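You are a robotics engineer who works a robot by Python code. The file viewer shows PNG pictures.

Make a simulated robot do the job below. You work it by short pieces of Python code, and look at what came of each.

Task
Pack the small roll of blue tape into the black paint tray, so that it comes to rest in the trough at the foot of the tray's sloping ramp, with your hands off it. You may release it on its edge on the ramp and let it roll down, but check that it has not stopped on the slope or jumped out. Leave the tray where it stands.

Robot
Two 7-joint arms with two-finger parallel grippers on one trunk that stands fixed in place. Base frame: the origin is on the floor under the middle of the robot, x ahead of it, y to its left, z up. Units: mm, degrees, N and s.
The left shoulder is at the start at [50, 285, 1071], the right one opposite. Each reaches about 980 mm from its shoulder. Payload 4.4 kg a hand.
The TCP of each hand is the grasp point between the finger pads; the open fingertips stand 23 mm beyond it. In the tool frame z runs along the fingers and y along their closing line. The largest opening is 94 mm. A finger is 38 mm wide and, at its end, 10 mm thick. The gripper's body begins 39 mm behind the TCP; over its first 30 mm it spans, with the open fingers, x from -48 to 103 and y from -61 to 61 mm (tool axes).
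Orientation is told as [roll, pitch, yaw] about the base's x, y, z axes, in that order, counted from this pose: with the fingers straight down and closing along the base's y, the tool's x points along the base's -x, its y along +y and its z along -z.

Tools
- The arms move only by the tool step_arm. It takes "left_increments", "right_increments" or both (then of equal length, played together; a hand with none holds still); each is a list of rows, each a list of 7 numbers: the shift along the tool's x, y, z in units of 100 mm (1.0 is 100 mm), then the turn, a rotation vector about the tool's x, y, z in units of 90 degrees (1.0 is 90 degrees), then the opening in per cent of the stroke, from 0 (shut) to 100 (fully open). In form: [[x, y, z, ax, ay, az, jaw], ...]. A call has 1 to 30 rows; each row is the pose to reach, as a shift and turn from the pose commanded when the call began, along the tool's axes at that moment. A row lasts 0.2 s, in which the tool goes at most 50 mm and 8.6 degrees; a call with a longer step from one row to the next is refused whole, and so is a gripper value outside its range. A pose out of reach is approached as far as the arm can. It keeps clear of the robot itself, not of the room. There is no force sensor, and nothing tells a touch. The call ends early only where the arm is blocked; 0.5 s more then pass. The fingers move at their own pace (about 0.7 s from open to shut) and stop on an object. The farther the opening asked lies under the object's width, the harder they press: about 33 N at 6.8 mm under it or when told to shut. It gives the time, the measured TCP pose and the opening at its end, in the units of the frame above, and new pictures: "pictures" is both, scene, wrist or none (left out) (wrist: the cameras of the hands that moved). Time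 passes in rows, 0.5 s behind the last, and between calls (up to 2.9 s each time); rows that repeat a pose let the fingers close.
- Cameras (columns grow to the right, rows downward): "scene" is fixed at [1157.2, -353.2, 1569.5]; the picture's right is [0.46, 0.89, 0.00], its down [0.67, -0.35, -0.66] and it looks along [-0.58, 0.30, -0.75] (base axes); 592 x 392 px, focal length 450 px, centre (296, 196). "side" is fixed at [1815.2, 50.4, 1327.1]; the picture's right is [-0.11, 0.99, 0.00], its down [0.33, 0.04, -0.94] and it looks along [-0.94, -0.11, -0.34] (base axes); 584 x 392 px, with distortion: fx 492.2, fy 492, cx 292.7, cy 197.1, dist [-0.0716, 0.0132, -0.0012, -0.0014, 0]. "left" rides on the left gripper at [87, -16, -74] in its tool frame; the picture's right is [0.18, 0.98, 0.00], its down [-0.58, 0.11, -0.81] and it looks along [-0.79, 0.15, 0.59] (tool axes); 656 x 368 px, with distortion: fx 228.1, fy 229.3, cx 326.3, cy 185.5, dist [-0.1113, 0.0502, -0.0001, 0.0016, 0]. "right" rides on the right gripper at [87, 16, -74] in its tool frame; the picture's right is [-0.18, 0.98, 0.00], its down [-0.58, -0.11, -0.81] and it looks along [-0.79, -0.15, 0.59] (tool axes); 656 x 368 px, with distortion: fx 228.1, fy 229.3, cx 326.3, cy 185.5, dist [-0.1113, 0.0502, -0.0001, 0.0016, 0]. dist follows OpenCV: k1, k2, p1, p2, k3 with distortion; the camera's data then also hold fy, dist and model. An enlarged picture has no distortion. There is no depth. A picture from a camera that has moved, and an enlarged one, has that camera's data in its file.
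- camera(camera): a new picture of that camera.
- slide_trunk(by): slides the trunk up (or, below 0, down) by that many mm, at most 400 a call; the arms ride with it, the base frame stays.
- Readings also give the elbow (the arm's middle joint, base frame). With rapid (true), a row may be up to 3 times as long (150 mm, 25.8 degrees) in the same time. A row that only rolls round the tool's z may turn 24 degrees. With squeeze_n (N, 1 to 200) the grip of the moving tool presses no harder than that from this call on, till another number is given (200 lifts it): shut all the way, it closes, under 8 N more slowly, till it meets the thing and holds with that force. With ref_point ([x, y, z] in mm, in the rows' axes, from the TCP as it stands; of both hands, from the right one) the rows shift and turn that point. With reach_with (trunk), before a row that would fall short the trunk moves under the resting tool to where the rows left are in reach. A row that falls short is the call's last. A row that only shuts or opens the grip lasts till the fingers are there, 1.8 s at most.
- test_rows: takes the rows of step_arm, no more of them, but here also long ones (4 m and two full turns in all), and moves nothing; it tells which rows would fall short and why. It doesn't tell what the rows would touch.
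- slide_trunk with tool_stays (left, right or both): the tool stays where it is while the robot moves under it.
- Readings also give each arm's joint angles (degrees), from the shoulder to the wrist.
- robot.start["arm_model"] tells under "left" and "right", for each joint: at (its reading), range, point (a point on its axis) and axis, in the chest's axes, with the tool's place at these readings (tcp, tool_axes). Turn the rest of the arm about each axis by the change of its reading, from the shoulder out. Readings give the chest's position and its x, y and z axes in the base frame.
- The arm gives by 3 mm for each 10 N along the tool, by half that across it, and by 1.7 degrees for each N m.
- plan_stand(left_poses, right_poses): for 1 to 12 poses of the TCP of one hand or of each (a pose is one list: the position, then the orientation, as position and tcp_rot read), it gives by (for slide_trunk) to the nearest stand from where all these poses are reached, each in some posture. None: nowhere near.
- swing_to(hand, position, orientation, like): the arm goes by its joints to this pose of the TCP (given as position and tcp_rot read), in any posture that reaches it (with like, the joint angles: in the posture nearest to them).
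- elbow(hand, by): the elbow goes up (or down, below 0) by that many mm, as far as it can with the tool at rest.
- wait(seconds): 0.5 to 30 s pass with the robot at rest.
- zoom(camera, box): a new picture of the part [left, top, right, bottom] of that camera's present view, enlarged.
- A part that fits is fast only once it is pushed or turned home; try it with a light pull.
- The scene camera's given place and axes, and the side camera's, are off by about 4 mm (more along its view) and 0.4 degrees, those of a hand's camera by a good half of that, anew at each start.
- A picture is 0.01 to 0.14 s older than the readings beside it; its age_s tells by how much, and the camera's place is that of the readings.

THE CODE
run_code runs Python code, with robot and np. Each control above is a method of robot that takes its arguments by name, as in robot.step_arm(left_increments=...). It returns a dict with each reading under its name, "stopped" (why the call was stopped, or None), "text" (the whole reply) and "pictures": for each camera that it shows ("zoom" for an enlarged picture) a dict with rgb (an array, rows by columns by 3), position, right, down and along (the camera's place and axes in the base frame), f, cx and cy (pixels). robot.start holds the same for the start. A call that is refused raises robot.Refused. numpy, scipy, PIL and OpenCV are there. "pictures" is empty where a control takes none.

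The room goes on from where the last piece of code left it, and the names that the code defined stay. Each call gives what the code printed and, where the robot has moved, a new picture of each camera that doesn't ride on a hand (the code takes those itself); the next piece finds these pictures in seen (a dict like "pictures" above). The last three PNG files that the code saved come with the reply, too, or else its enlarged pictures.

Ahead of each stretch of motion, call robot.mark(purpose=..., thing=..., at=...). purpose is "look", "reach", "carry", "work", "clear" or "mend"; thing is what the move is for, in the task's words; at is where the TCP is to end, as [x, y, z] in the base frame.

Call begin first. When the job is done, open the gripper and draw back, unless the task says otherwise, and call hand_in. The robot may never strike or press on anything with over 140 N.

Request:
begin()

```text
The code runs in /workdir/runs/start0.
clock: 0.0
left_position: [499.1, 111.8, 1114.3]
left_tcp_rot: [0.0, 0.0, 0.0]
left_opening: 94.2
left_joint angles: [93.5, 27.9, -64.2, 106.4, 101.5, -115.2, 81.9]
left_elbow: [430.1, 466.1, 1101.2]
right_position: [553.8, -261.8, 1078.4]
right_tcp_rot: [0.0, 0.0, -0.1]
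right_opening: 93.9
right_joint angles: [87.8, 44.7, -62.8, 104.7, -84.7, 115.2, -119.1]
right_elbow: [361.4, -569.9, 1070.3]
trunk travel left (down, up): [-150.0, 413.0]
chest position: [0.6, 0.2, 1070.0]
chest axes: [[1.0, 0.0, 0.0], [0.0, 1.0, 0.0], [0.0, 0.0, 1.0]]
at 0 s; pictures: scene, side
```

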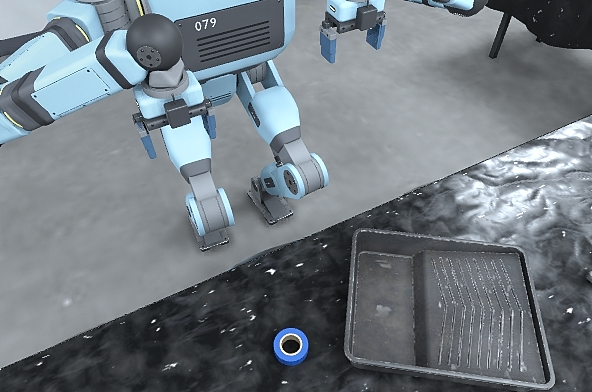

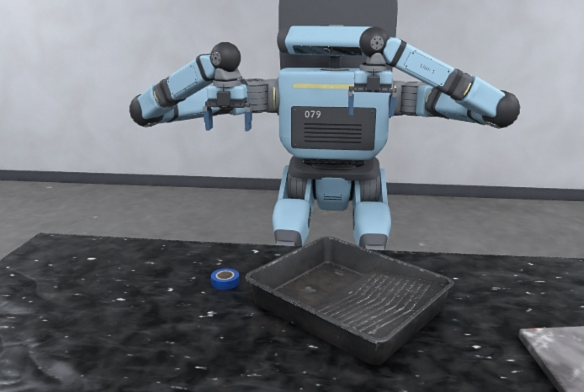

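```python
import numpy as np, json
from PIL import Image
print(robot.start.keys())
for k,v in robot.start['pictures'].items():
    print(k, {a:b for a,b in v.items() if a!='rgb'})
Z={}
Z['s_tape']=robot.zoom(camera='scene', box=[255,315,330,380])['pictures']['zoom']
Z['d_tape']=robot.zoom(camera='side', box=[190,250,265,305])['pictures']['zoom']
Z['s_tray']=robot.zoom(camera='scene', box=[330,210,570,392])['pictures']['zoom']
for k,v in Z.items():
    print(k, v['rgb'].shape, {a:b for a,b in v.items() if a!='rgb'})
    Image.fromarray(v['rgb']).save(k+'.png')
```

```text
dict_keys(['stopped', 'text', 'clock', 'left_position', 'left_tcp_rot', 'left_opening', 'left_joint angles', 'left_elbow', 'right_position', 'right_tcp_rot', 'right_opening', 'right_joint angles', 'right_elbow', 'trunk travel left (down, up)', 'chest position', 'chest axes', 'pictures', 'arm_model'])
scene {'position': array([1157.2, -353.2, 1569.5]), 'right': array([0.4626, 0.8866, 0.    ]), 'down': array([ 0.6679, -0.3485, -0.6577]), 'along': array([-0.5831,  0.3042, -0.7533]), 'f': 449.8, 'cx': 296.0, 'cy': 196.0, 'age_s': 0.028}
right {'position': array([ 468.3, -246.1, 1152.4]), 'right': array([ 1.847e-01,  9.828e-01, -9.000e-04]), 'down': array([ 0.5815, -0.1086,  0.8063]), 'along': array([ 0.7923, -0.1494, -0.5915]), 'f': 228.1, 'cx': 326.3, 'cy': 185.5, 'fy': 229.3, 'dist': array([-1.113e-01,  5.020e-02, -1.000e-04,  1.600e-03,  0.000e+00]), 'model': 'radial', 'age_s': 0.02}
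left {'position': array([ 411.7,   93.5, 1188.4]), 'right': array([-0.1847,  0.9828, -0.0018]), 'down': array([0.5812, 0.1107, 0.8062]), 'along': array([ 0.7925,  0.1479, -0.5917]), 'f': 228.1, 'cx': 326.3, 'cy': 185.5, 'fy': 229.3, 'dist': array([-1.113e-01,  5.020e-02, -1.000e-04,  1.600e-03,  0.000e+00]), 'model': 'radial', 'age_s': 0.046}
side {'position': array([1815.2,   50.4, 1327.1]), 'right': array([-0.1142,  0.9935,  0.    ]), 'down': array([ 0.3338,  0.0384, -0.9419]), 'along': array([-0.9357, -0.1076, -0.336 ]), 'f': 492.2, 'cx': 292.7, 'cy': 197.1, 'fy': 492.0, 'dist': array([-0.0716,  0.0132, -0.0012, -0.0014,  0.    ]), 'model': 'radial', 'age_s': 0.028}
s_tape (392, 592, 3) {'position': array([1157.2, -353.2, 1569.5]), 'right': array([0.4626, 0.8866, 0.    ]), 'down': array([ 0.6679, -0.3485, -0.6577]), 'along': array([-0.5831,  0.3042, -0.7533]), 'f': 2712.9, 'cx': 317.1, 'cy': -717.7, 'age_s': 0.028}
d_tape (391, 584, 3) {'position': array([1815.2,   50.4, 1327.1]), 'right': array([-0.1142,  0.9935,  0.    ]), 'down': array([ 0.3338,  0.0384, -0.9419]), 'along': array([-0.9357, -0.1076, -0.336 ]), 'f': 3462.9, 'cx': 752.6, 'cy': -373.1, 'age_s': 0.028}
s_tray (392, 592, 3) {'position': array([1157.2, -353.2, 1569.5]), 'right': array([0.4626, 0.8866, 0.    ]), 'down': array([ 0.6679, -0.3485, -0.6577]), 'along': array([-0.5831,  0.3042, -0.7533]), 'f': 968.9, 'cx': -35.7, 'cy': -30.2, 'age_s': 0.028}
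at 0 s; pictures: s_tape.png, d_tape.png, s_tray.png
```

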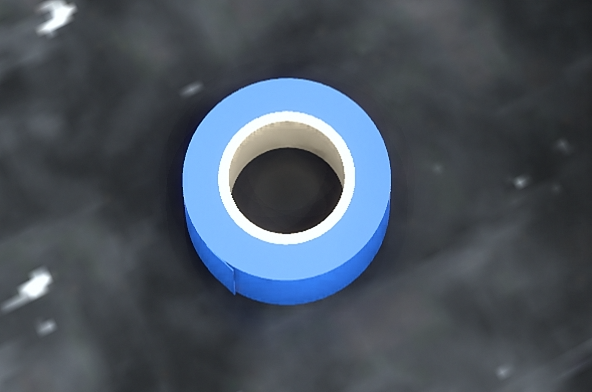

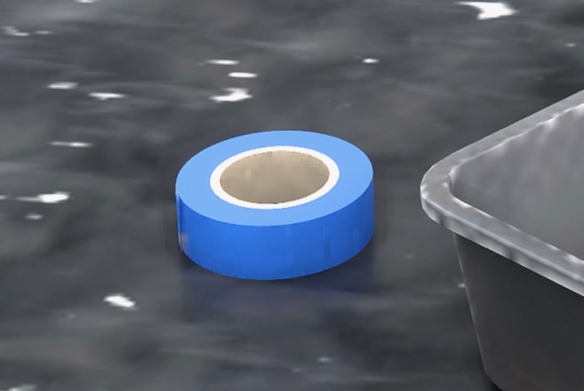

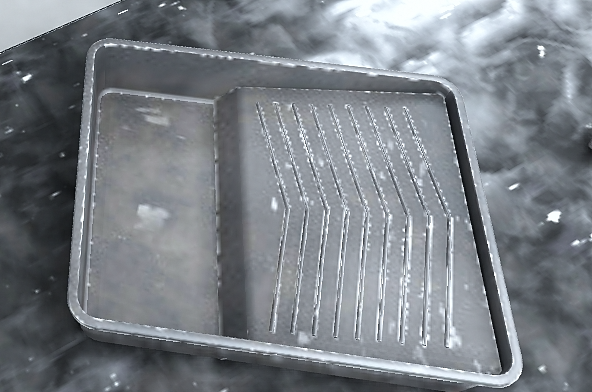

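```python
Z['d_tray']=robot.zoom(camera='side', box=[235,222,465,375])['pictures']['zoom']
Z['s_tr2']=robot.zoom(camera='scene', box=[335,220,455,300])['pictures']['zoom']
Z['s_tr3']=robot.zoom(camera='scene', box=[335,305,455,385])['pictures']['zoom']
for k in ['d_tray','s_tr2','s_tr3']:
    v=Z[k]
    print(k, v['rgb'].shape, {a:b for a,b in v.items() if a!='rgb'})
    Image.fromarray(v['rgb']).resize((v['rgb'].shape[1]*2,v['rgb'].shape[0]*2),Image.LANCZOS).save(k+'.png')
def ray(c,u,v):
    import cv2
    if c.get('dist') is not None:
        K=np.array([[c['f'],0,c['cx']],[0,c.get('fy',c['f']),c['cy']],[0,0,1]])
        x,y=cv2.undistortPoints(np.array([[[u,v]]],float),K,np.array(c['dist'])).ravel()
    else:
        x=(u-c['cx'])/c['f'];y=(v-c['cy'])/c['f']
    d=np.array(c['along'])+x*np.array(c['right'])+y*np.array(c['down'])
    return np.array(c['position'],float),d/np.linalg.norm(d)
def tri(*rs):
    A=np.zeros((3,3));b=np.zeros(3)
    for p,d in rs:
        M=np.eye(3)-np.outer(d,d);A+=M;b+=M@p
    X=np.linalg.solve(A,b)
    return X,[float(np.linalg.norm(np.cross(X-p,d))) for p,d in rs]
def onz(c,u,v,z):
    p,d=ray(c,u,v);return p+d*(z-p[2])/d[2]
def proj(c,X):
    import cv2
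    X=np.atleast_2d(X)-np.array(c['position'])
    P=np.stack([X@c['right'],X@c['down'],X@c['along']],1)
    K=np.array([[c['f'],0,c['cx']],[0,c.get('fy',c['f']),c['cy']],[0,0,1]])
    return cv2.projectPoints(P,np.zeros(3),np.zeros(3),K,np.array(c['dist']) if c.get('dist') is not None else np.zeros(5))[0].reshape(-1,2)
X,e=tri(ray(Z['s_tape'],286.5,178),ray(Z['d_tape'],274.5,177.5));print(X,e)
for k,pts in [('s_tape',[(182,180),(391,180),(287,78),(287,280)]),('d_tape',[(176,186),(373,172)])]:
    print([onz(Z[k],*p,X[2]).round(1) for p in pts])
```

```text
d_tray (391, 584, 3) {'position': array([1815.2,   50.4, 1327.1]), 'right': array([-0.1142,  0.9935,  0.    ]), 'down': array([ 0.3338,  0.0384, -0.9419]), 'along': array([-0.9357, -0.1076, -0.336 ]), 'f': 1227.3, 'cx': 145.2, 'cy': -61.9, 'age_s': 0.028}
s_tr2 (392, 592, 3) {'position': array([1157.2, -353.2, 1569.5]), 'right': array([0.4626, 0.8866, 0.    ]), 'down': array([ 0.6679, -0.3485, -0.6577]), 'along': array([-0.5831,  0.3042, -0.7533]), 'f': 2204.2, 'cx': -189.1, 'cy': -117.6, 'age_s': 0.028}
s_tr3 (392, 592, 3) {'position': array([1157.2, -353.2, 1569.5]), 'right': array([0.4626, 0.8866, 0.    ]), 'down': array([ 0.6679, -0.3485, -0.6577]), 'along': array([-0.5831,  0.3042, -0.7533]), 'f': 2204.2, 'cx': -189.1, 'cy': -534.1, 'age_s': 0.028}
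[ 863.82754419 -210.80335646  794.38684559] [0.7482730269325935, 0.7482730269326108]
[array([ 849.7, -237.7,  794.4]), array([ 878.2, -183.1,  794.4]), array([ 835.8, -195.8,  794.4]), array([ 890.4, -223.8,  794.4])]
[array([ 873.5, -240.8,  794.4]), array([ 857.5, -181.1,  794.4])]
at 0 s; pictures: d_tray.png, s_tr2.png, s_tr3.png
```

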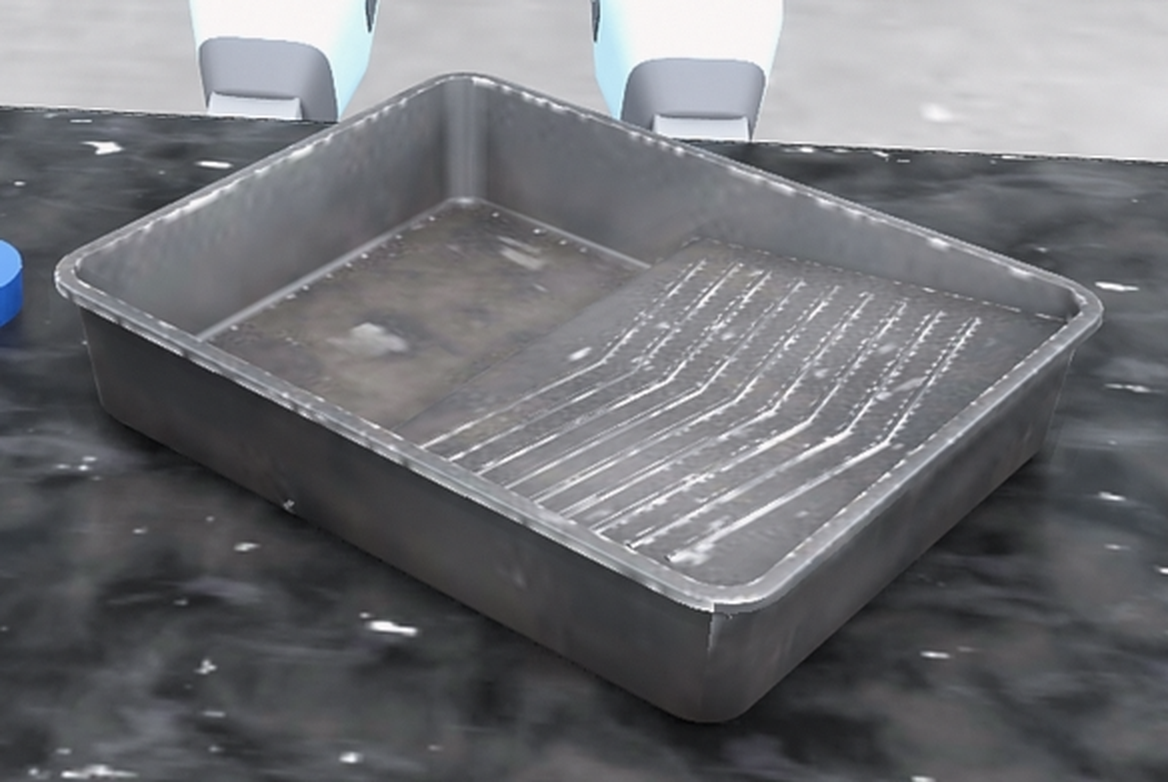

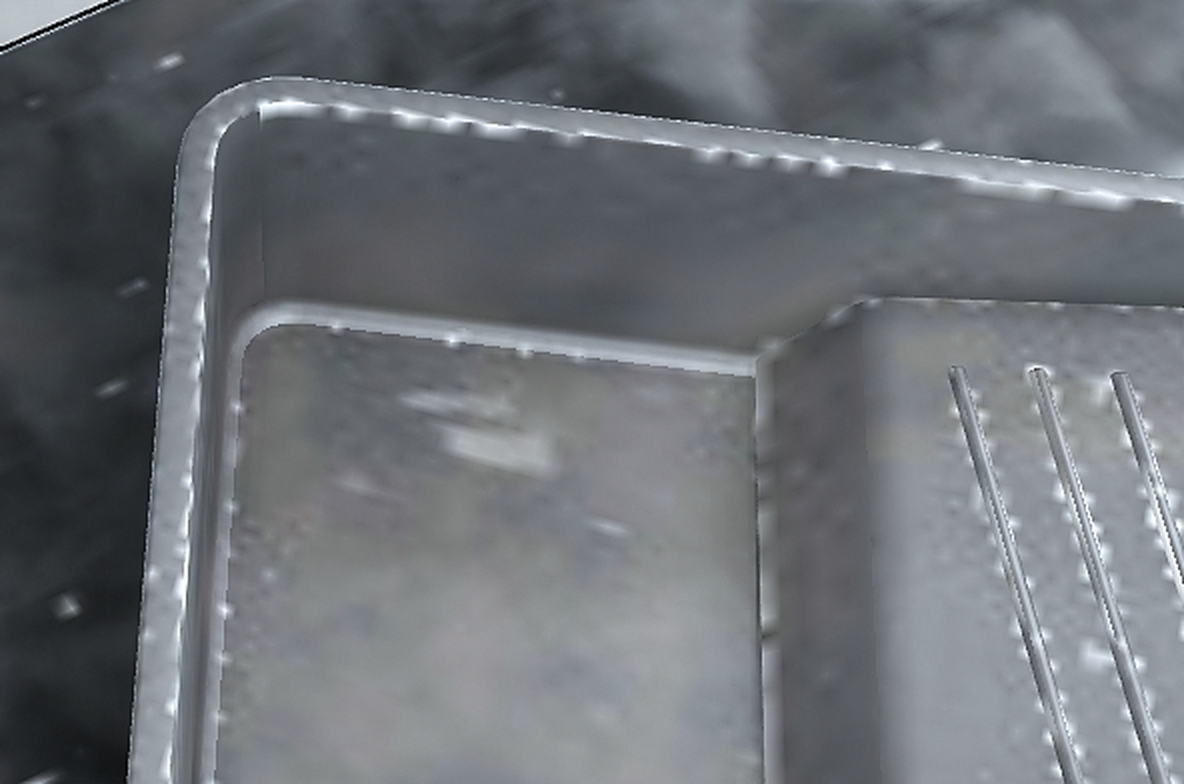

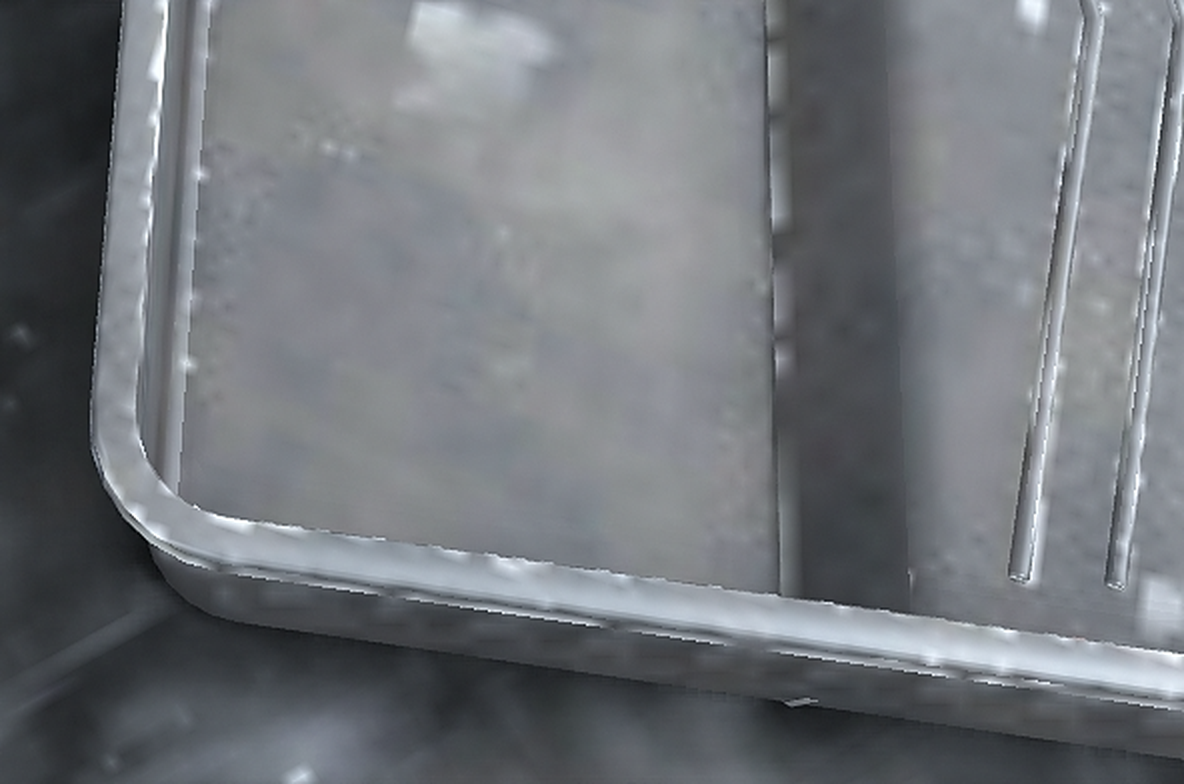

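```python
def T(a,pa,sa,b,pb,sb): 
    X,e=tri(ray(Z[a],pa[0]/sa,pa[1]/sa),ray(Z[b],pb[0]/sb,pb[1]/sb));return X.round(1),round(e[0],1)
print('patch',T('d_tray',(375,340),2,'s_tray',(152,214),1))
print('patch2',T('d_tray',(523,259),2,'s_tr2',(500,448),2))
print('floor corner',T('d_tray',(463,203),2,'s_tr2',(255,335),2))
print('rim c1',T('d_tray',(462,76),2,'s_tr2',(215,108),2))
print('rim c2',T('d_tray',(66,273),2,'s_tr3',(135,497),2))
print('rim c3',T('d_tray',(722,598),2,'s_tray',(512,378),1))
print('rim c4',T('d_tray',(1092,305),2,'s_tray',(455,84),1))
print('rib bend',T('d_tray',(603,361),2,'s_tray',(288,207),1))
print('rib end',T('d_tray',(702,262),2,'s_tr2',(957,368),2))
print('last bend',T('d_tray',(886,445),2,'s_tray',(450,217),1))
print('ramp foot corner',T('d_tray',(692,239),2,'s_tr2',(870,298),2))
# tape bottom in side
c=Z['d_tape'];C=np.array([863.8,-210.8,794.4])
for h in [18,20,21,22,23,24]:
    th=np.linspace(0,2*np.pi,200);P=C+np.stack([31*np.cos(th),31*np.sin(th),-h+0*th],1)
    print(h,proj(c,P)[:,1].max(),proj(Z['s_tape'],P)[:,1].max())
P=C+np.stack([31*np.cos(th),31*np.sin(th),0*th],1)
for k in ['d_tape','s_tape']:
    q=proj(Z[k],P);print(q.min(0),q.max(0))
print(robot.start['arm_model'])
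```

```text
patch (array([877.5, -19.7, 777.8]), 0.8)
patch2 (array([798.7,  41.8, 778.2]), 0.1)
floor corner (array([752.1,  11.1, 781.1]), 0.9)
rim c1 (array([730.3,   8.2, 838. ]), 0.9)
rim c2 (array([ 940.3, -142.6,  836.8]), 0.0)
rim c3 (array([1128.9,  113.8,  837.2]), 0.9)
rim c4 (array([920.6, 270.4, 839.1]), 2.0)
rib bend (array([936.2,  76.4, 807.9]), 0.5)
rib end (array([838.8, 121.7, 804.3]), 1.3)
last bend (array([1011.1,  179.9,  824.4]), 0.4)
ramp foot corner (array([815.9, 118. , 803. ]), 0.9)
18 276.53379252843956 308.5208508565977
20 282.1968202799393 311.07134777158035
21 285.0256795558223 312.34296528232335
22 287.85277130998224 313.6121713426994
23 290.6780971984708 314.8789728056936
24 293.5016588752709 316.14337649834965
[177.52212457 130.19508568] [374.88290551 225.24588643]
[179.48772199  80.39943229] [390.27067274 285.12180432]
{'left': {'at': [93.45, 27.86, -64.24, 106.44, 101.55, -115.17, 81.87], 'range': [[-66.0, 170.0], [-23.0, 147.0], [-147.0, 147.0], [2.0, 144.0], [-164.0, 164.0], [-115.0, 115.0], [-172.0, 172.0]], 'point': [[50.0, 209.4, 0.0], [50.0, 285.0, 0.0], [161.2, 343.9, 6.7], [428.5, 465.3, 31.6], [464.1, 355.1, 89.6], [498.9, 111.4, 205.3], [498.9, 111.4, 150.3]], 'axis': [[0.0, -1.0, 0.0], [-0.0602, 0.0, 0.9982], [-0.8825, -0.4672, -0.0533], [0.2569, -0.3842, -0.8868], [-0.128, 0.896, -0.4253], [-0.99, -0.1413, 0.0002], [0.0002, 0.0, 1.0]], 'slides': [False, False, False, False, False, False, False], 'tcp': [498.9, 111.4, 43.3], 'tool_axes': [[-1.0, 0.0001, 0.0002], [0.0001, 1.0, 0.0], [-0.0002, 0.0, -1.0]]}, 'right': {'at': [87.78, 44.65, -62.81, 104.74, -84.72, 115.16, -119.11], 'range': [[-66.0, 170.0], [-23.0, 147.0], [-147.0, 147.0], [2.0, 144.0], [-164.0, 164.0], [-115.0, 115.0], [-172.0, 172.0]], 'point': [[50.0, -209.4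, 0.0], [50.0, -285.0, 0.0], [139.6, -373.6, -3.5], [361.4, -567.5, -2.9], [434.8, -476.7, 53.2], [554.6, -261.6, 168.8], [554.6, -261.6, 113.8]], 'axis': [[0.0, -1.0, 0.0], [-0.0388, 0.0, -0.9992], [0.7108, -0.7028, -0.0276], [-0.2865, -0.3251, 0.9013], [0.4404, 0.7907, 0.4252], [-0.8736, 0.4866, 0.0], [0.0, 0.0, -1.0]], 'slides': [False, False, False, False, False, False, False], 'tcp': [554.6, -261.6, 6.8], 'tool_axes': [[-1.0, 0.0, 0.0], [0.0, 1.0, 0.0], [0.0, 0.0, -1.0]]}}
at 0 s; pictures: none, as the robot has not moved
```

```python
from scipy.spatial.transform import Rotation as Rot
U=np.array([0.59,0.807,0]);U/=np.linalg.norm(U);V=np.array([U[1],-U[0],0])
def uv(p): return np.array([p@U,p@V,p[2]]).round(1)
for nm,k,p,z in [('floor edge ramp','s_tr2',(757,375),778),('floor edge ramp','s_tr3',(775,590),778),('floor edge end','s_tr2',(240,400),778),('floor edge end','s_tr3',(182,480),778),('floor side','s_tr2',(400,337),778),
   ('rim inner end','s_tr2',(213,180),838),('rim outer end','s_tr2',(175,180),838),('rim inner end','s_tr3',(138,400),838),('rim inner side','s_tr2',(600,142),838),('rim outer side','s_tr2',(600,110),838),('rim inner far side','s_tr3',(600,572),838)]:
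    print(nm,uv(onz(Z[k],p[0]/2,p[1]/2,z)))
M=robot.start['arm_model']['right']
def fk(q,M=M):
    R=np.eye(3);t=np.zeros(3);pts=[]
    for i in range(7):
        a=np.array(M['axis'][i]);a=a/np.linalg.norm(a);p=np.array(M['point'][i])
        pts.append(R@p+t)
        Ri=Rot.from_rotvec(a*np.radians(q[i]-M['at'][i])).as_matrix()
        t=R@(p-Ri@p)+t;R=R@Ri
    return R@np.array(M['tcp'])+t,R@np.array(M['tool_axes']).T,pts
for e in [2,5,10,15,20,25,30,40]:
    q=list(M['at']);q[3]=e;_,_,pts=fk(q);print(e,np.linalg.norm(pts[5]-pts[1]).round(1))
for p in [[863.8,-210.8,802],[875,-13,804],[831,19,804]]:
    for rot in [[0,0,0],[0,-10,10],[0,-15,15],[0,-20,20],[0,-25,20]]:
        try:
            r=robot.plan_stand(right_poses=[p+rot]);print(p,rot,r['text'][:150])
        except Exception as ex: print(ex)
for nm,cam,box in [('g1','scene',[120,70,230,170]),('g2','side',[190,65,270,140]),('g3','scene',[305,0,405,70])]:
    Z[nm]=robot.zoom(camera=cam,box=box)['pictures']['zoom'];Image.fromarray(Z[nm]['rgb']).save(nm+'.png')
```

```text
floor edge ramp [558.8 593.5 778. ]
floor edge ramp [558.  818.9 778. ]
floor edge end [450.4 616.3 778. ]
floor edge end [451.5 814.8 778. ]
floor side [483.4 595.2 778. ]
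rim inner end [437.9 604.1 838. ]
rim outer end [430.3 605.2 838. ]
rim inner end [439.1 826.9 838. ]
rim inner side [515.7 582.6 838. ]
rim outer side [515.7 574.4 838. ]
rim inner far side [517.2 844.8 838. ]
2 820.5
5 820.9
10 820.3
15 818.2
20 814.5
25 809.2
30 802.4
40 784.2
[863.8, -210.8, 802] [0, 0, 0] by: None
[863.8, -210.8, 802] [0, -10, 10] by: None
[863.8, -210.8, 802] [0, -15, 15] by: -100.0
[863.8, -210.8, 802] [0, -20, 20] by: -100.0
[863.8, -210.8, 802] [0, -25, 20] by: -100.0
[875, -13, 804] [0, 0, 0] by: None
[875, -13, 804] [0, -10, 10] by: None
[875, -13, 804] [0, -15, 15] by: None
[875, -13, 804] [0, -20, 20] by: None
[875, -13, 804] [0, -25, 20] by: None
[831, 19, 804] [0, 0, 0] by: None
[831, 19, 804] [0, -10, 10] by: None
[831, 19, 804] [0, -15, 15] by: None
[831, 19, 804] [0, -20, 20] by: None
[831, 19, 804] [0, -25, 20] by: -100.0
at 0 s; pictures: scene, side, g1.png, g2.png, g3.png
```

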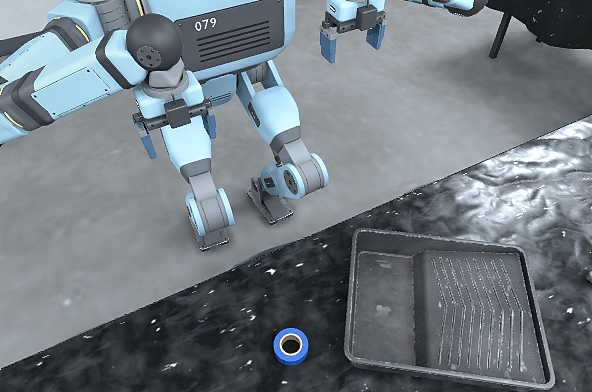

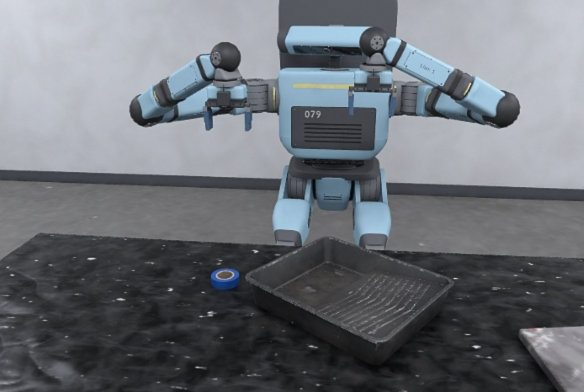

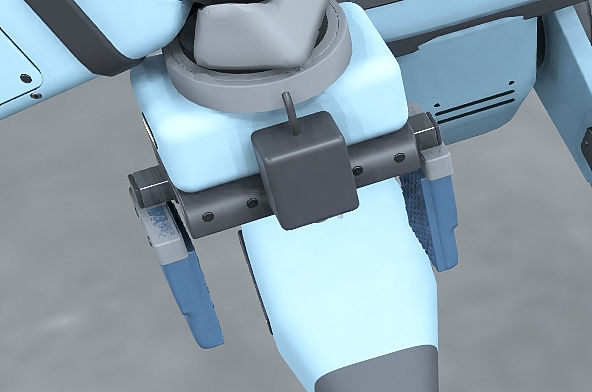

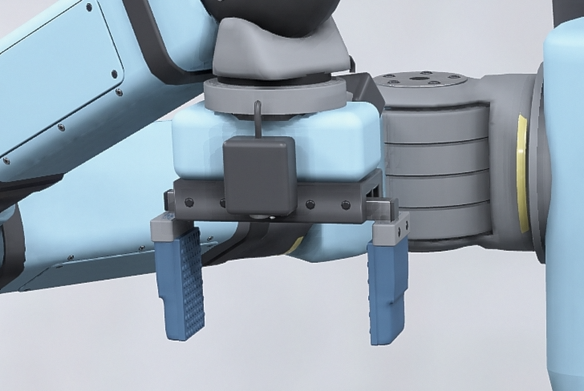

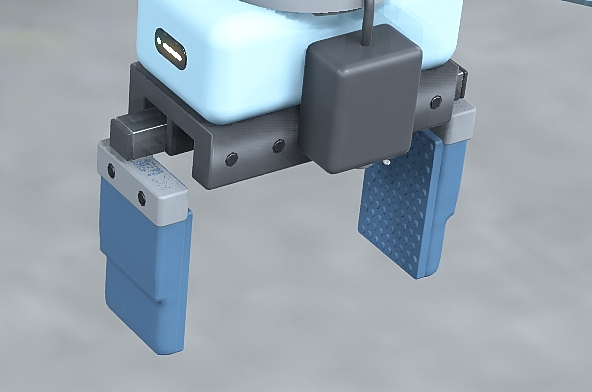

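```python
R0=np.diag([-1.,1,-1])
def Rof(rpy): return Rot.from_euler('xyz',rpy,degrees=True).as_matrix()@R0
def rows_for(p0,Rc,poses):
    out=[]
    for p,R,j in poses:
        out.append([*(Rc.T@(np.array(p)-p0)/100),*(Rot.from_matrix(Rc.T@R).as_rotvec()/(np.pi/2)),j])
    return [[float(x) for x in r] for r in out]
p0=np.array(robot.start['right_position']);Rs=Rof(robot.start['right_tcp_rot'])
def G(a,b):
    X,e=tri(ray(Z['g1'],*a),ray(Z['g2'],*b));return (Rs.T@(X-p0)).round(1),round(e[0],1)
print('motor bottom L',G((279,229),(226,213)),'R',G((358,207),(293,215)))
print('motor top L',G((260,160),(225,146)),'R',G((348,140),(294,147)))
print('rail bottom L',G((192,238),(175,220)))
print('housing bottom L',G((172,189),(176,176)),'top',G((160,140),(175,118)))
print('finger tip L',G((203,348),(168,339)),G((223,344),(185,340)),'R',G((442,270),(373,345)),G((457,266),(390,345)))
def path(t,phi,end_uv,zt):
    P=[]
    pre=np.array([850,-214,880.])
    for s in np.linspace(0,1,9)[1:]:
        P.append((p0+(pre-p0)*s,Rof([0,t*s,(phi-180)*s]),100))
    R=Rof([0,t,phi-180])
    P.append(([864,-211,zt],R,100));P.append(([864,-211,890],R,100))
    e=U*end_uv[0]+V*end_uv[1]
    P.append(([e[0],e[1],890],R,100));P.append(([e[0],e[1],zt+3],R,100))
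    return P
for t in [15,20,25,30]:
    r=robot.test_rows(right_increments=rows_for(p0,Rs,path(t,20,(512,675),806)))
    print(t,r['text'])
```

```text
motor bottom L (array([-56.9, -17.2, -51.2]), 0.5) R (array([-56.2,  14.9, -50.1]), 1.5)
motor top L (array([-54.8, -16.8, -82.7]), 0.8) R (array([-57.1,  16.8, -82.5]), 1.8)
rail bottom L (array([-38.8, -47.8, -44.5]), 0.1)
housing bottom L (array([-32.5, -48.3, -64.8]), 0.7) top (array([-39.2, -46.4, -92.9]), 2.1)
finger tip L (array([-32.1, -56.7,  16.3]), 0.1) (array([-32.6, -48.3,  16.7]), 0.4) R (array([-31.1,  47.9,  17.1]), 0.1) (array([-30.3,  55.6,  17.6]), 1.0)
15 every row is in reach
20 every row is in reach
25 every row is in reach
30 every row is in reach
at 0 s; pictures: scene, side
```

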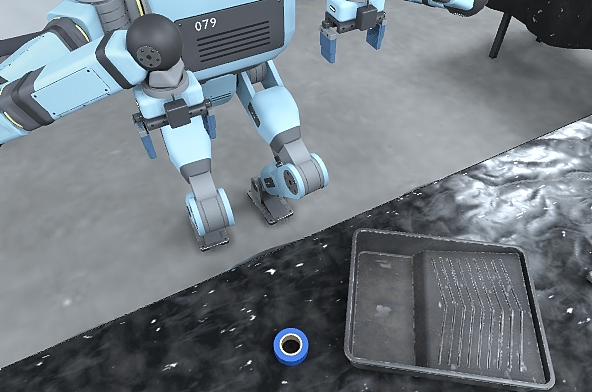

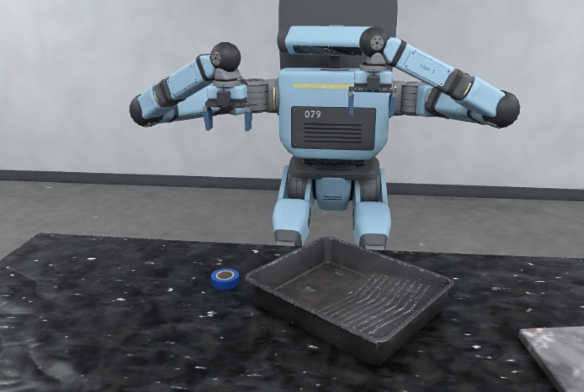

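```python
def prof(n,ramp=3):
    w=np.array([min(1,(i+1)/(ramp+1),(n-i)/(ramp+1)) for i in range(n)]);return np.cumsum(w)/w.sum()
TILT,PHI=22,20
RG=Rof([0,TILT,PHI-180])
pre=np.array([846,-215,868.])
P=[(p0+(pre-p0)*s,Rof([0,TILT*s,-0.1+(PHI-180+0.1)*s]),100) for s in prof(23)]
rows=rows_for(p0,Rs,P)
print(robot.test_rows(right_increments=rows)['text'])
robot.mark(purpose='reach',thing='small roll of blue tape',at=[860,-211,805])
r=robot.step_arm(right_increments=rows,pictures='wrist')
print(r['text'])
cmd_p,cmd_R=pre.copy(),RG.copy()
W1=r['pictures']['right'];print({a:b for a,b in W1.items() if a!='rgb'})
Image.fromarray(W1['rgb']).resize((1312,736),Image.LANCZOS).save('w1.png')
```

```text
every row is in reach
clock: 5.0
left_position: [499.1, 111.9, 1114.2]
left_tcp_rot: [0.0, 0.0, 0.0]
left_opening: 94.2
left_joint angles: [94.0, 27.7, -64.0, 106.0, 102.0, -115.6, 81.9]
left_elbow: [428.0, 462.4, 1097.8]
right_position: [847.4, -214.4, 866.0]
right_tcp_rot: [0.4, 21.9, -159.7]
right_opening: 93.9
right_joint angles: [85.2, 23.3, -87.7, 56.1, -99.2, 66.6, 13.7]
right_elbow: [441.8, -431.8, 1033.3]
right joints allow a turn about the tool's z of: [160.0, -180.0]
trunk travel left (down, up): [-150.0, 413.0]
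chest position: [0.4, -0.0, 1064.2]
chest axes: [[1.0, 0.0, -0.0001], [0.0, 1.0, -0.0002], [0.0001, 0.0002, 1.0]]
{'position': array([ 900.7, -210.1,  968.8]), 'right': array([ 0.1796, -0.9817, -0.0639]), 'down': array([-0.8268, -0.1858,  0.5308]), 'along': array([-0.5329, -0.0426, -0.8451]), 'f': 228.1, 'cx': 326.3, 'cy': 185.5, 'fy': 229.3, 'dist': array([-1.113e-01,  5.020e-02, -1.000e-04,  1.600e-03,  0.000e+00]), 'model': 'radial', 'age_s': 0.039}
at 5 s; pictures: scene, side, w1.png
```

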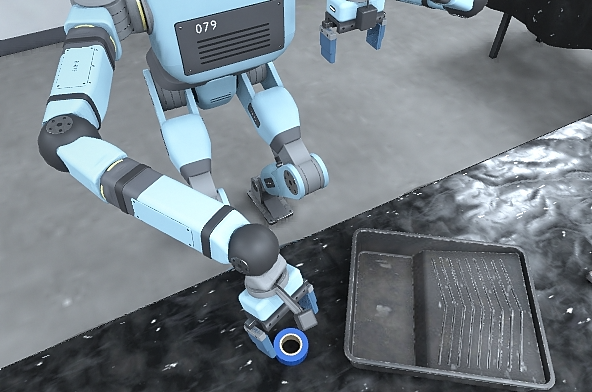

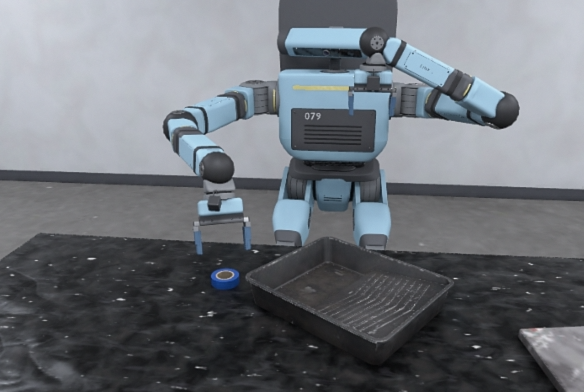

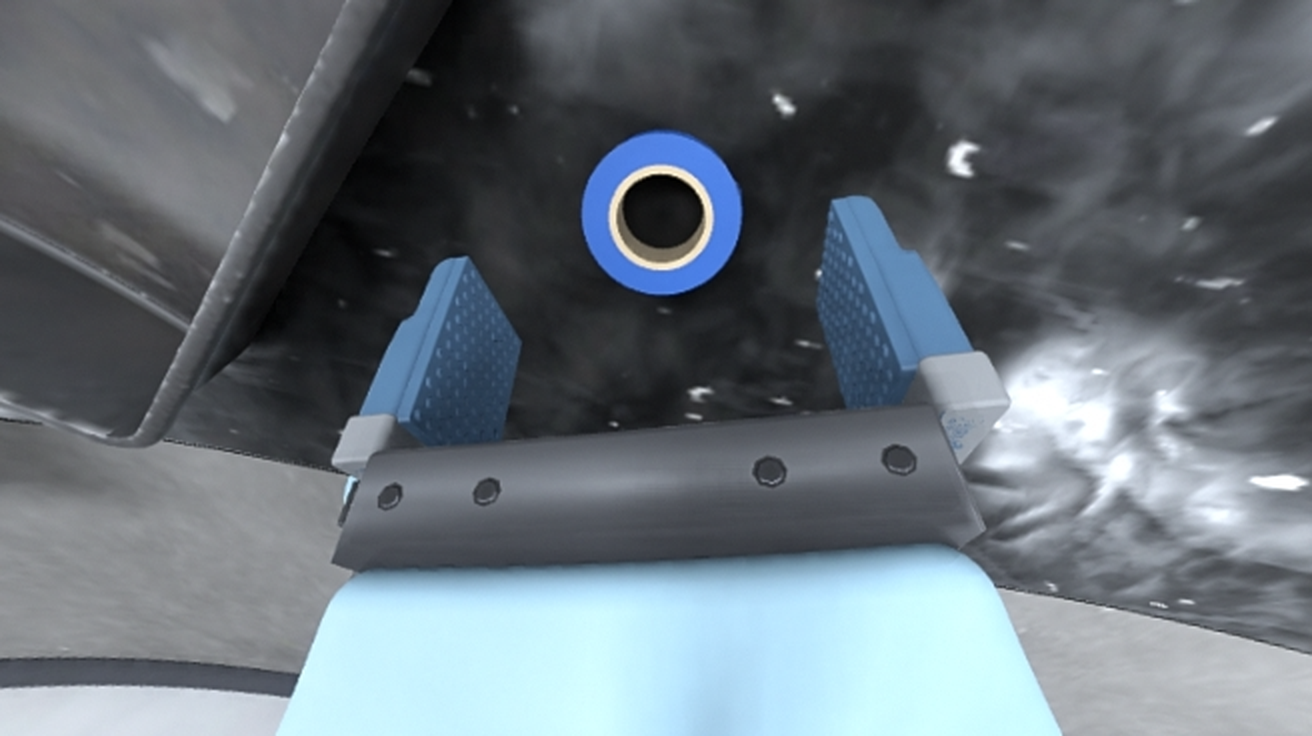

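```python
from PIL import ImageDraw
pm=np.array(r['right_position']);Rm=Rof(r['right_tcp_rot'])
Z['s2']=robot.zoom(camera='scene',box=[230,280,350,372])['pictures']['zoom']
Z['d2']=robot.zoom(camera='side',box=[170,205,290,295])['pictures']['zoom']
Z['w2']=robot.zoom(camera='right',box=[200,40,480,220])['pictures']['zoom']
def overlay(k,pm,Rm,op,C=None,sc=2):
    c=Z[k];im=Image.fromarray(c['rgb']).resize((c['rgb'].shape[1]*sc,c['rgb'].shape[0]*sc),Image.LANCZOS);d=ImageDraw.Draw(im)
    for s in (-1,1):
        L=np.array([[19,s*op/2,23],[-19,s*op/2,23],[-19,s*(op/2+10),23],[19,s*(op/2+10),23],[19,s*op/2,23],[19,s*op/2,-20]])
        q=(proj(c,pm+L@Rm.T)+.0)*sc;d.line([tuple(x) for x in q],fill=(255,0,0))
    if C is not None:
        th=np.linspace(0,2*np.pi,100)
        for h in (0,19):
            q=proj(c,C+np.stack([30.7*np.cos(th),30.7*np.sin(th),-h+0*th],1))*sc;d.line([tuple(x) for x in q],fill=(255,255,0))
    im.save(k+'.png')
for k in ['s2','d2','w2']:
    overlay(k,pm,Rm,93.9,C);print(k,{a:b for a,b in Z[k].items() if a!='rgb'})
print(tri(ray(W1,661/2,218/2),ray(Z['s_tape'],286.5,178),ray(Z['d_tape'],274.5,177.5)))
print(tri(ray(W1,661/2,218/2),ray(Z['d_tape'],274.5,177.5)))
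```

```text
s2 {'position': array([1157.2, -353.2, 1569.5]), 'right': array([0.4626, 0.8866, 0.    ]), 'down': array([ 0.6679, -0.3485, -0.6577]), 'along': array([-0.5831,  0.3042, -0.7533]), 'f': 1916.7, 'cx': 321.6, 'cy': -357.9, 'age_s': 0.047}
d2 {'position': array([1815.2,   50.4, 1327.1]), 'right': array([-0.1142,  0.9935,  0.    ]), 'down': array([ 0.3338,  0.0384, -0.9419]), 'along': array([-0.9357, -0.1076, -0.336 ]), 'f': 2122.9, 'cx': 564.1, 'cy': -34.4, 'age_s': 0.047}
w2 {'position': array([ 900.7, -210.1,  968.8]), 'right': array([ 0.1796, -0.9817, -0.0639]), 'down': array([-0.8268, -0.1858,  0.5308]), 'along': array([-0.5329, -0.0426, -0.8451]), 'f': 448.7, 'cx': 300.1, 'cy': 302.4, 'age_s': 0.039}
(array([ 860.33736769, -210.57692691,  792.32231921]), [2.7790029917057986, 2.3666562747739723, 1.8438922331951293])
(array([ 857.85342431, -211.38923303,  791.05734012]), [1.7264140554440839, 1.726414055444081])
at 5 s; pictures: s2.png, d2.png, w2.png
```

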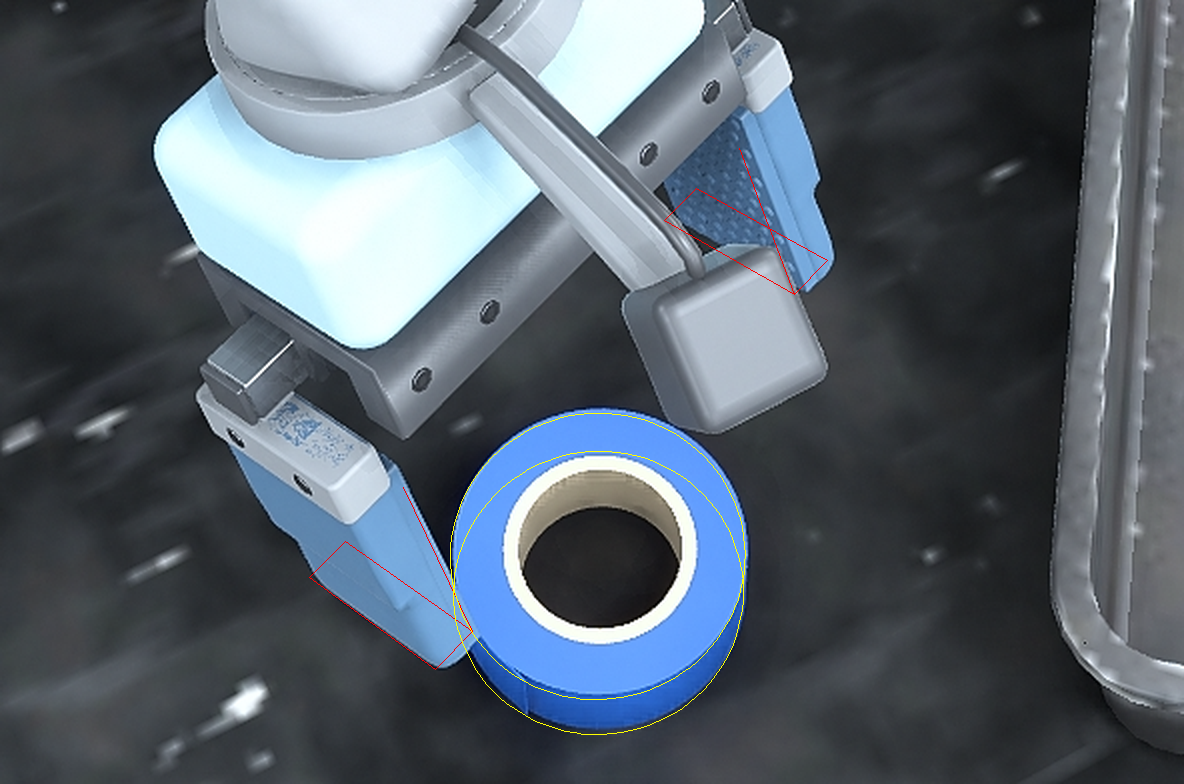

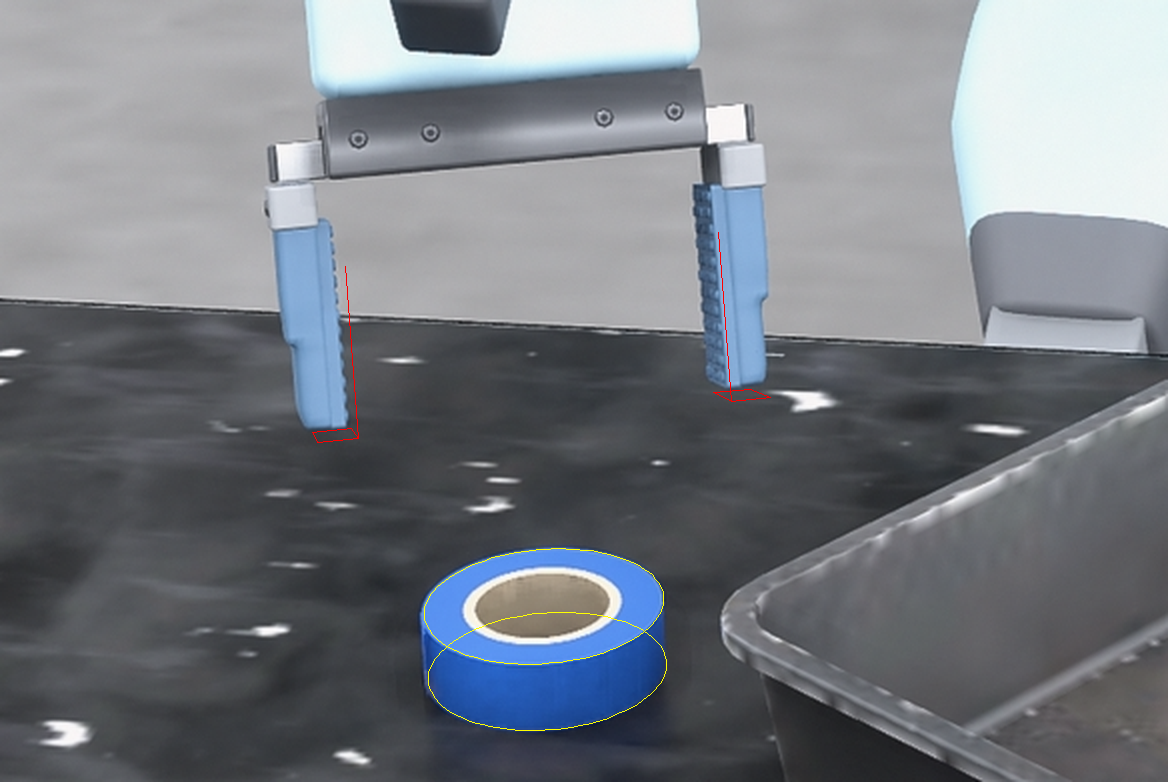

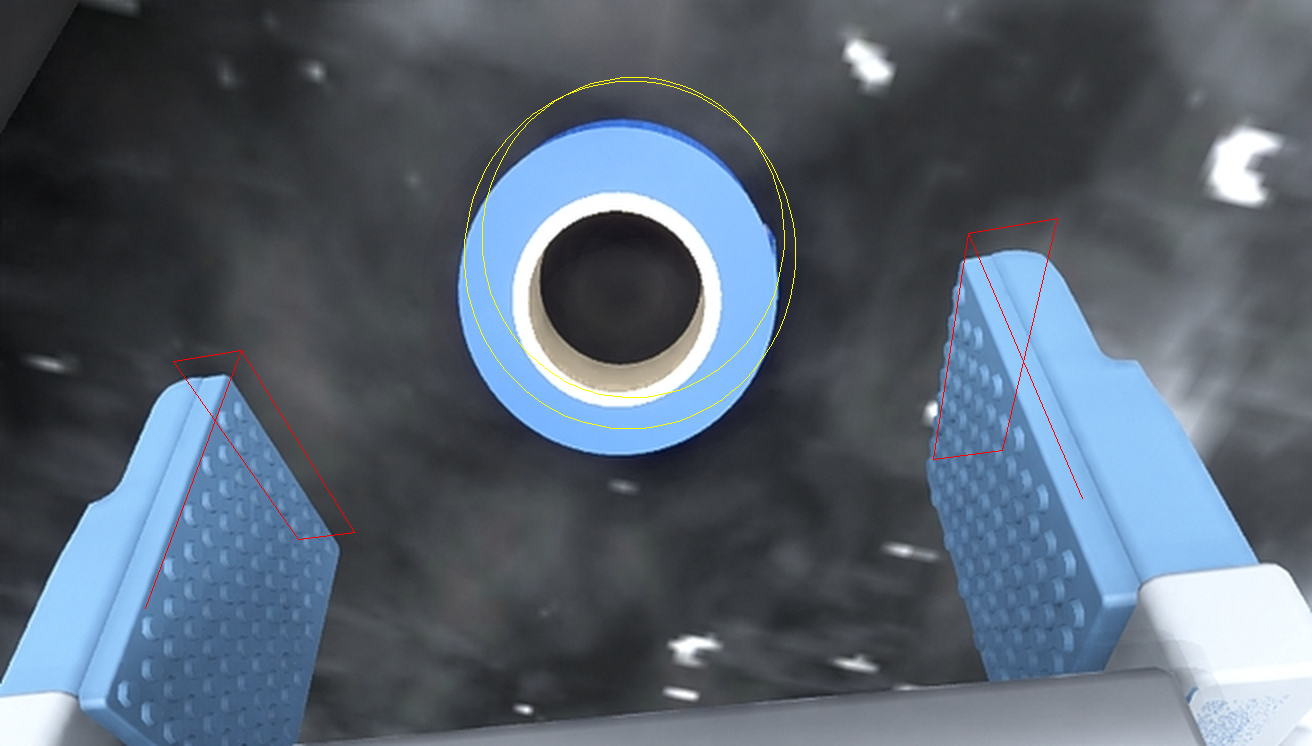

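```python
from scipy.optimize import least_squares
off={'s2':np.array([5,0.]),'d2':np.array([-11,-11.]),'w2':np.array([-9,17.])}
cen={'s2':np.array([600,549.]),'d2':np.array([542,605.]),'w2':np.array([617,298.])}
rs={k:ray(Z[k],*((cen[k]-off[k])/2)) for k in off}
print(tri(*rs.values()));print(tri(rs['s2'],rs['d2']));print(tri(rs['w2'],rs['d2']))
Cn=tri(*rs.values())[0]
for k,pts in [('s2',[(452,552),(748,552)]),('w2',[(459,292),(777,292)]),('d2',[(422,612),(664,598)])]:
    a,b=[onz(Z[k],*((np.array(p)-off[k])/2),Cn[2]) for p in pts];print(k,np.linalg.norm(a-b))
# fingers as seen by the two fixed cameras (screws on the rail)
S=[((421,379),(358,139)),((490,311),(431,132)),((648,154),(604,117)),((711,92),(675,111))]
Sw=[(899,459),(770,471),(486,491),(390,496)]
for (a,b),w in zip(S,Sw):
    X,e=tri(ray(Z['s2'],a[0]/2,a[1]/2),ray(Z['d2'],b[0]/2,b[1]/2));X2,e2=tri(ray(Z['s2'],a[0]/2,a[1]/2),ray(Z['d2'],b[0]/2,b[1]/2),ray(W1,w[0]/2,w[1]/2))
    print((Rm.T@(X-pm)).round(1),np.round(e,1),(Rm.T@(X2-pm)).round(1),np.round(e2,1))
```

```text
(array([ 860.95218333, -210.13474719,  789.5850089 ]), [0.063968691065593, 0.581410964958997, 0.6369239040729547])
(array([ 860.791738  , -209.82126483,  789.4765824 ]), [0.25259824641534334, 0.252598246415295])
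(array([ 860.91225491, -210.17289137,  789.54337658]), [0.6084804458322108, 0.6084804458322508])
s2 62.03400954863604
w2 60.969194909663905
d2 62.29235031125527
[ 31.8  41.2 -51.7] [0.8 0.8] [ 28.5  39.4 -50.6] [1.6 2.6 2.7]
[ 32.   23.4 -51.9] [0.7 0.7] [ 30.5  22.  -51.6] [0.8 2.  2.3]
[ 31.9 -19.3 -52. ] [0.5 0.5] [ 31.6 -19.3 -52.2] [0.7 0.5 0.6]
[ 31.9 -37.1 -52. ] [0.3 0.3] [ 30.6 -36.9 -51.8] [1.2 0.  1.1]
at 5 s; pictures: none, as the robot has not moved
```

```python
def move(pts,**kw):
    global cmd_p,cmd_R
    r=robot.step_arm(right_increments=rows_for(cmd_p,cmd_R,pts),**kw)
    cmd_p,cmd_R=np.array(pts[-1][0],float),pts[-1][1]
    print(r['stopped'],r['clock'],r['right_position'],r['right_tcp_rot'],r['right_opening'],r['right_joint angles'],r['chest position'])
    return r
g=np.array([860.0,-210.6,804.])
robot.mark(purpose='reach',thing='small roll of blue tape',at=[861,-210,802])
a=cmd_p.copy()
pts=[]
for s in [0.15,0.42,0.7,0.9,1.0]:
    sx=min(1,s*1.25)
    pts.append((np.array([a[0]+(g[0]-a[0])*sx,a[1]+(g[1]-a[1])*sx,a[2]+(g[2]-a[2])*s]),RG,100-12*s))
r=move(pts)
if r['stopped'] is None and np.linalg.norm(np.array(r['right_position'])-[861,-210,802])<4:
    r=move([(g,RG,0)],squeeze_n=20,pictures='wrist')
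W2=robot.camera(camera='right')['pictures']['right']
Image.fromarray(W2['rgb']).resize((1312,736),Image.LANCZOS).save('w1.png')
Z['d3']=robot.zoom(camera='side',box=[180,230,280,305])['pictures']['zoom']
Image.fromarray(Z['d3']['rgb']).resize((1168,782),Image.LANCZOS).save('d3.png')
```

```text
None 6.4 [860.7, -209.7, 802.4] [0.3, 21.8, -159.7] 83.0 [80.8, 19.4, -88.0, 48.3, -99.6, 61.9, 9.9] [0.3, -0.2, 1064.2]
None 9.6 [860.9, -210.7, 802.8] [0.3, 21.8, -159.7] 0.0 [80.9, 19.5, -88.0, 48.3, -99.6, 62.0, 9.9] [0.3, -0.1, 1064.2]
at 10 s; pictures: scene, side, w1.png, d3.png
```

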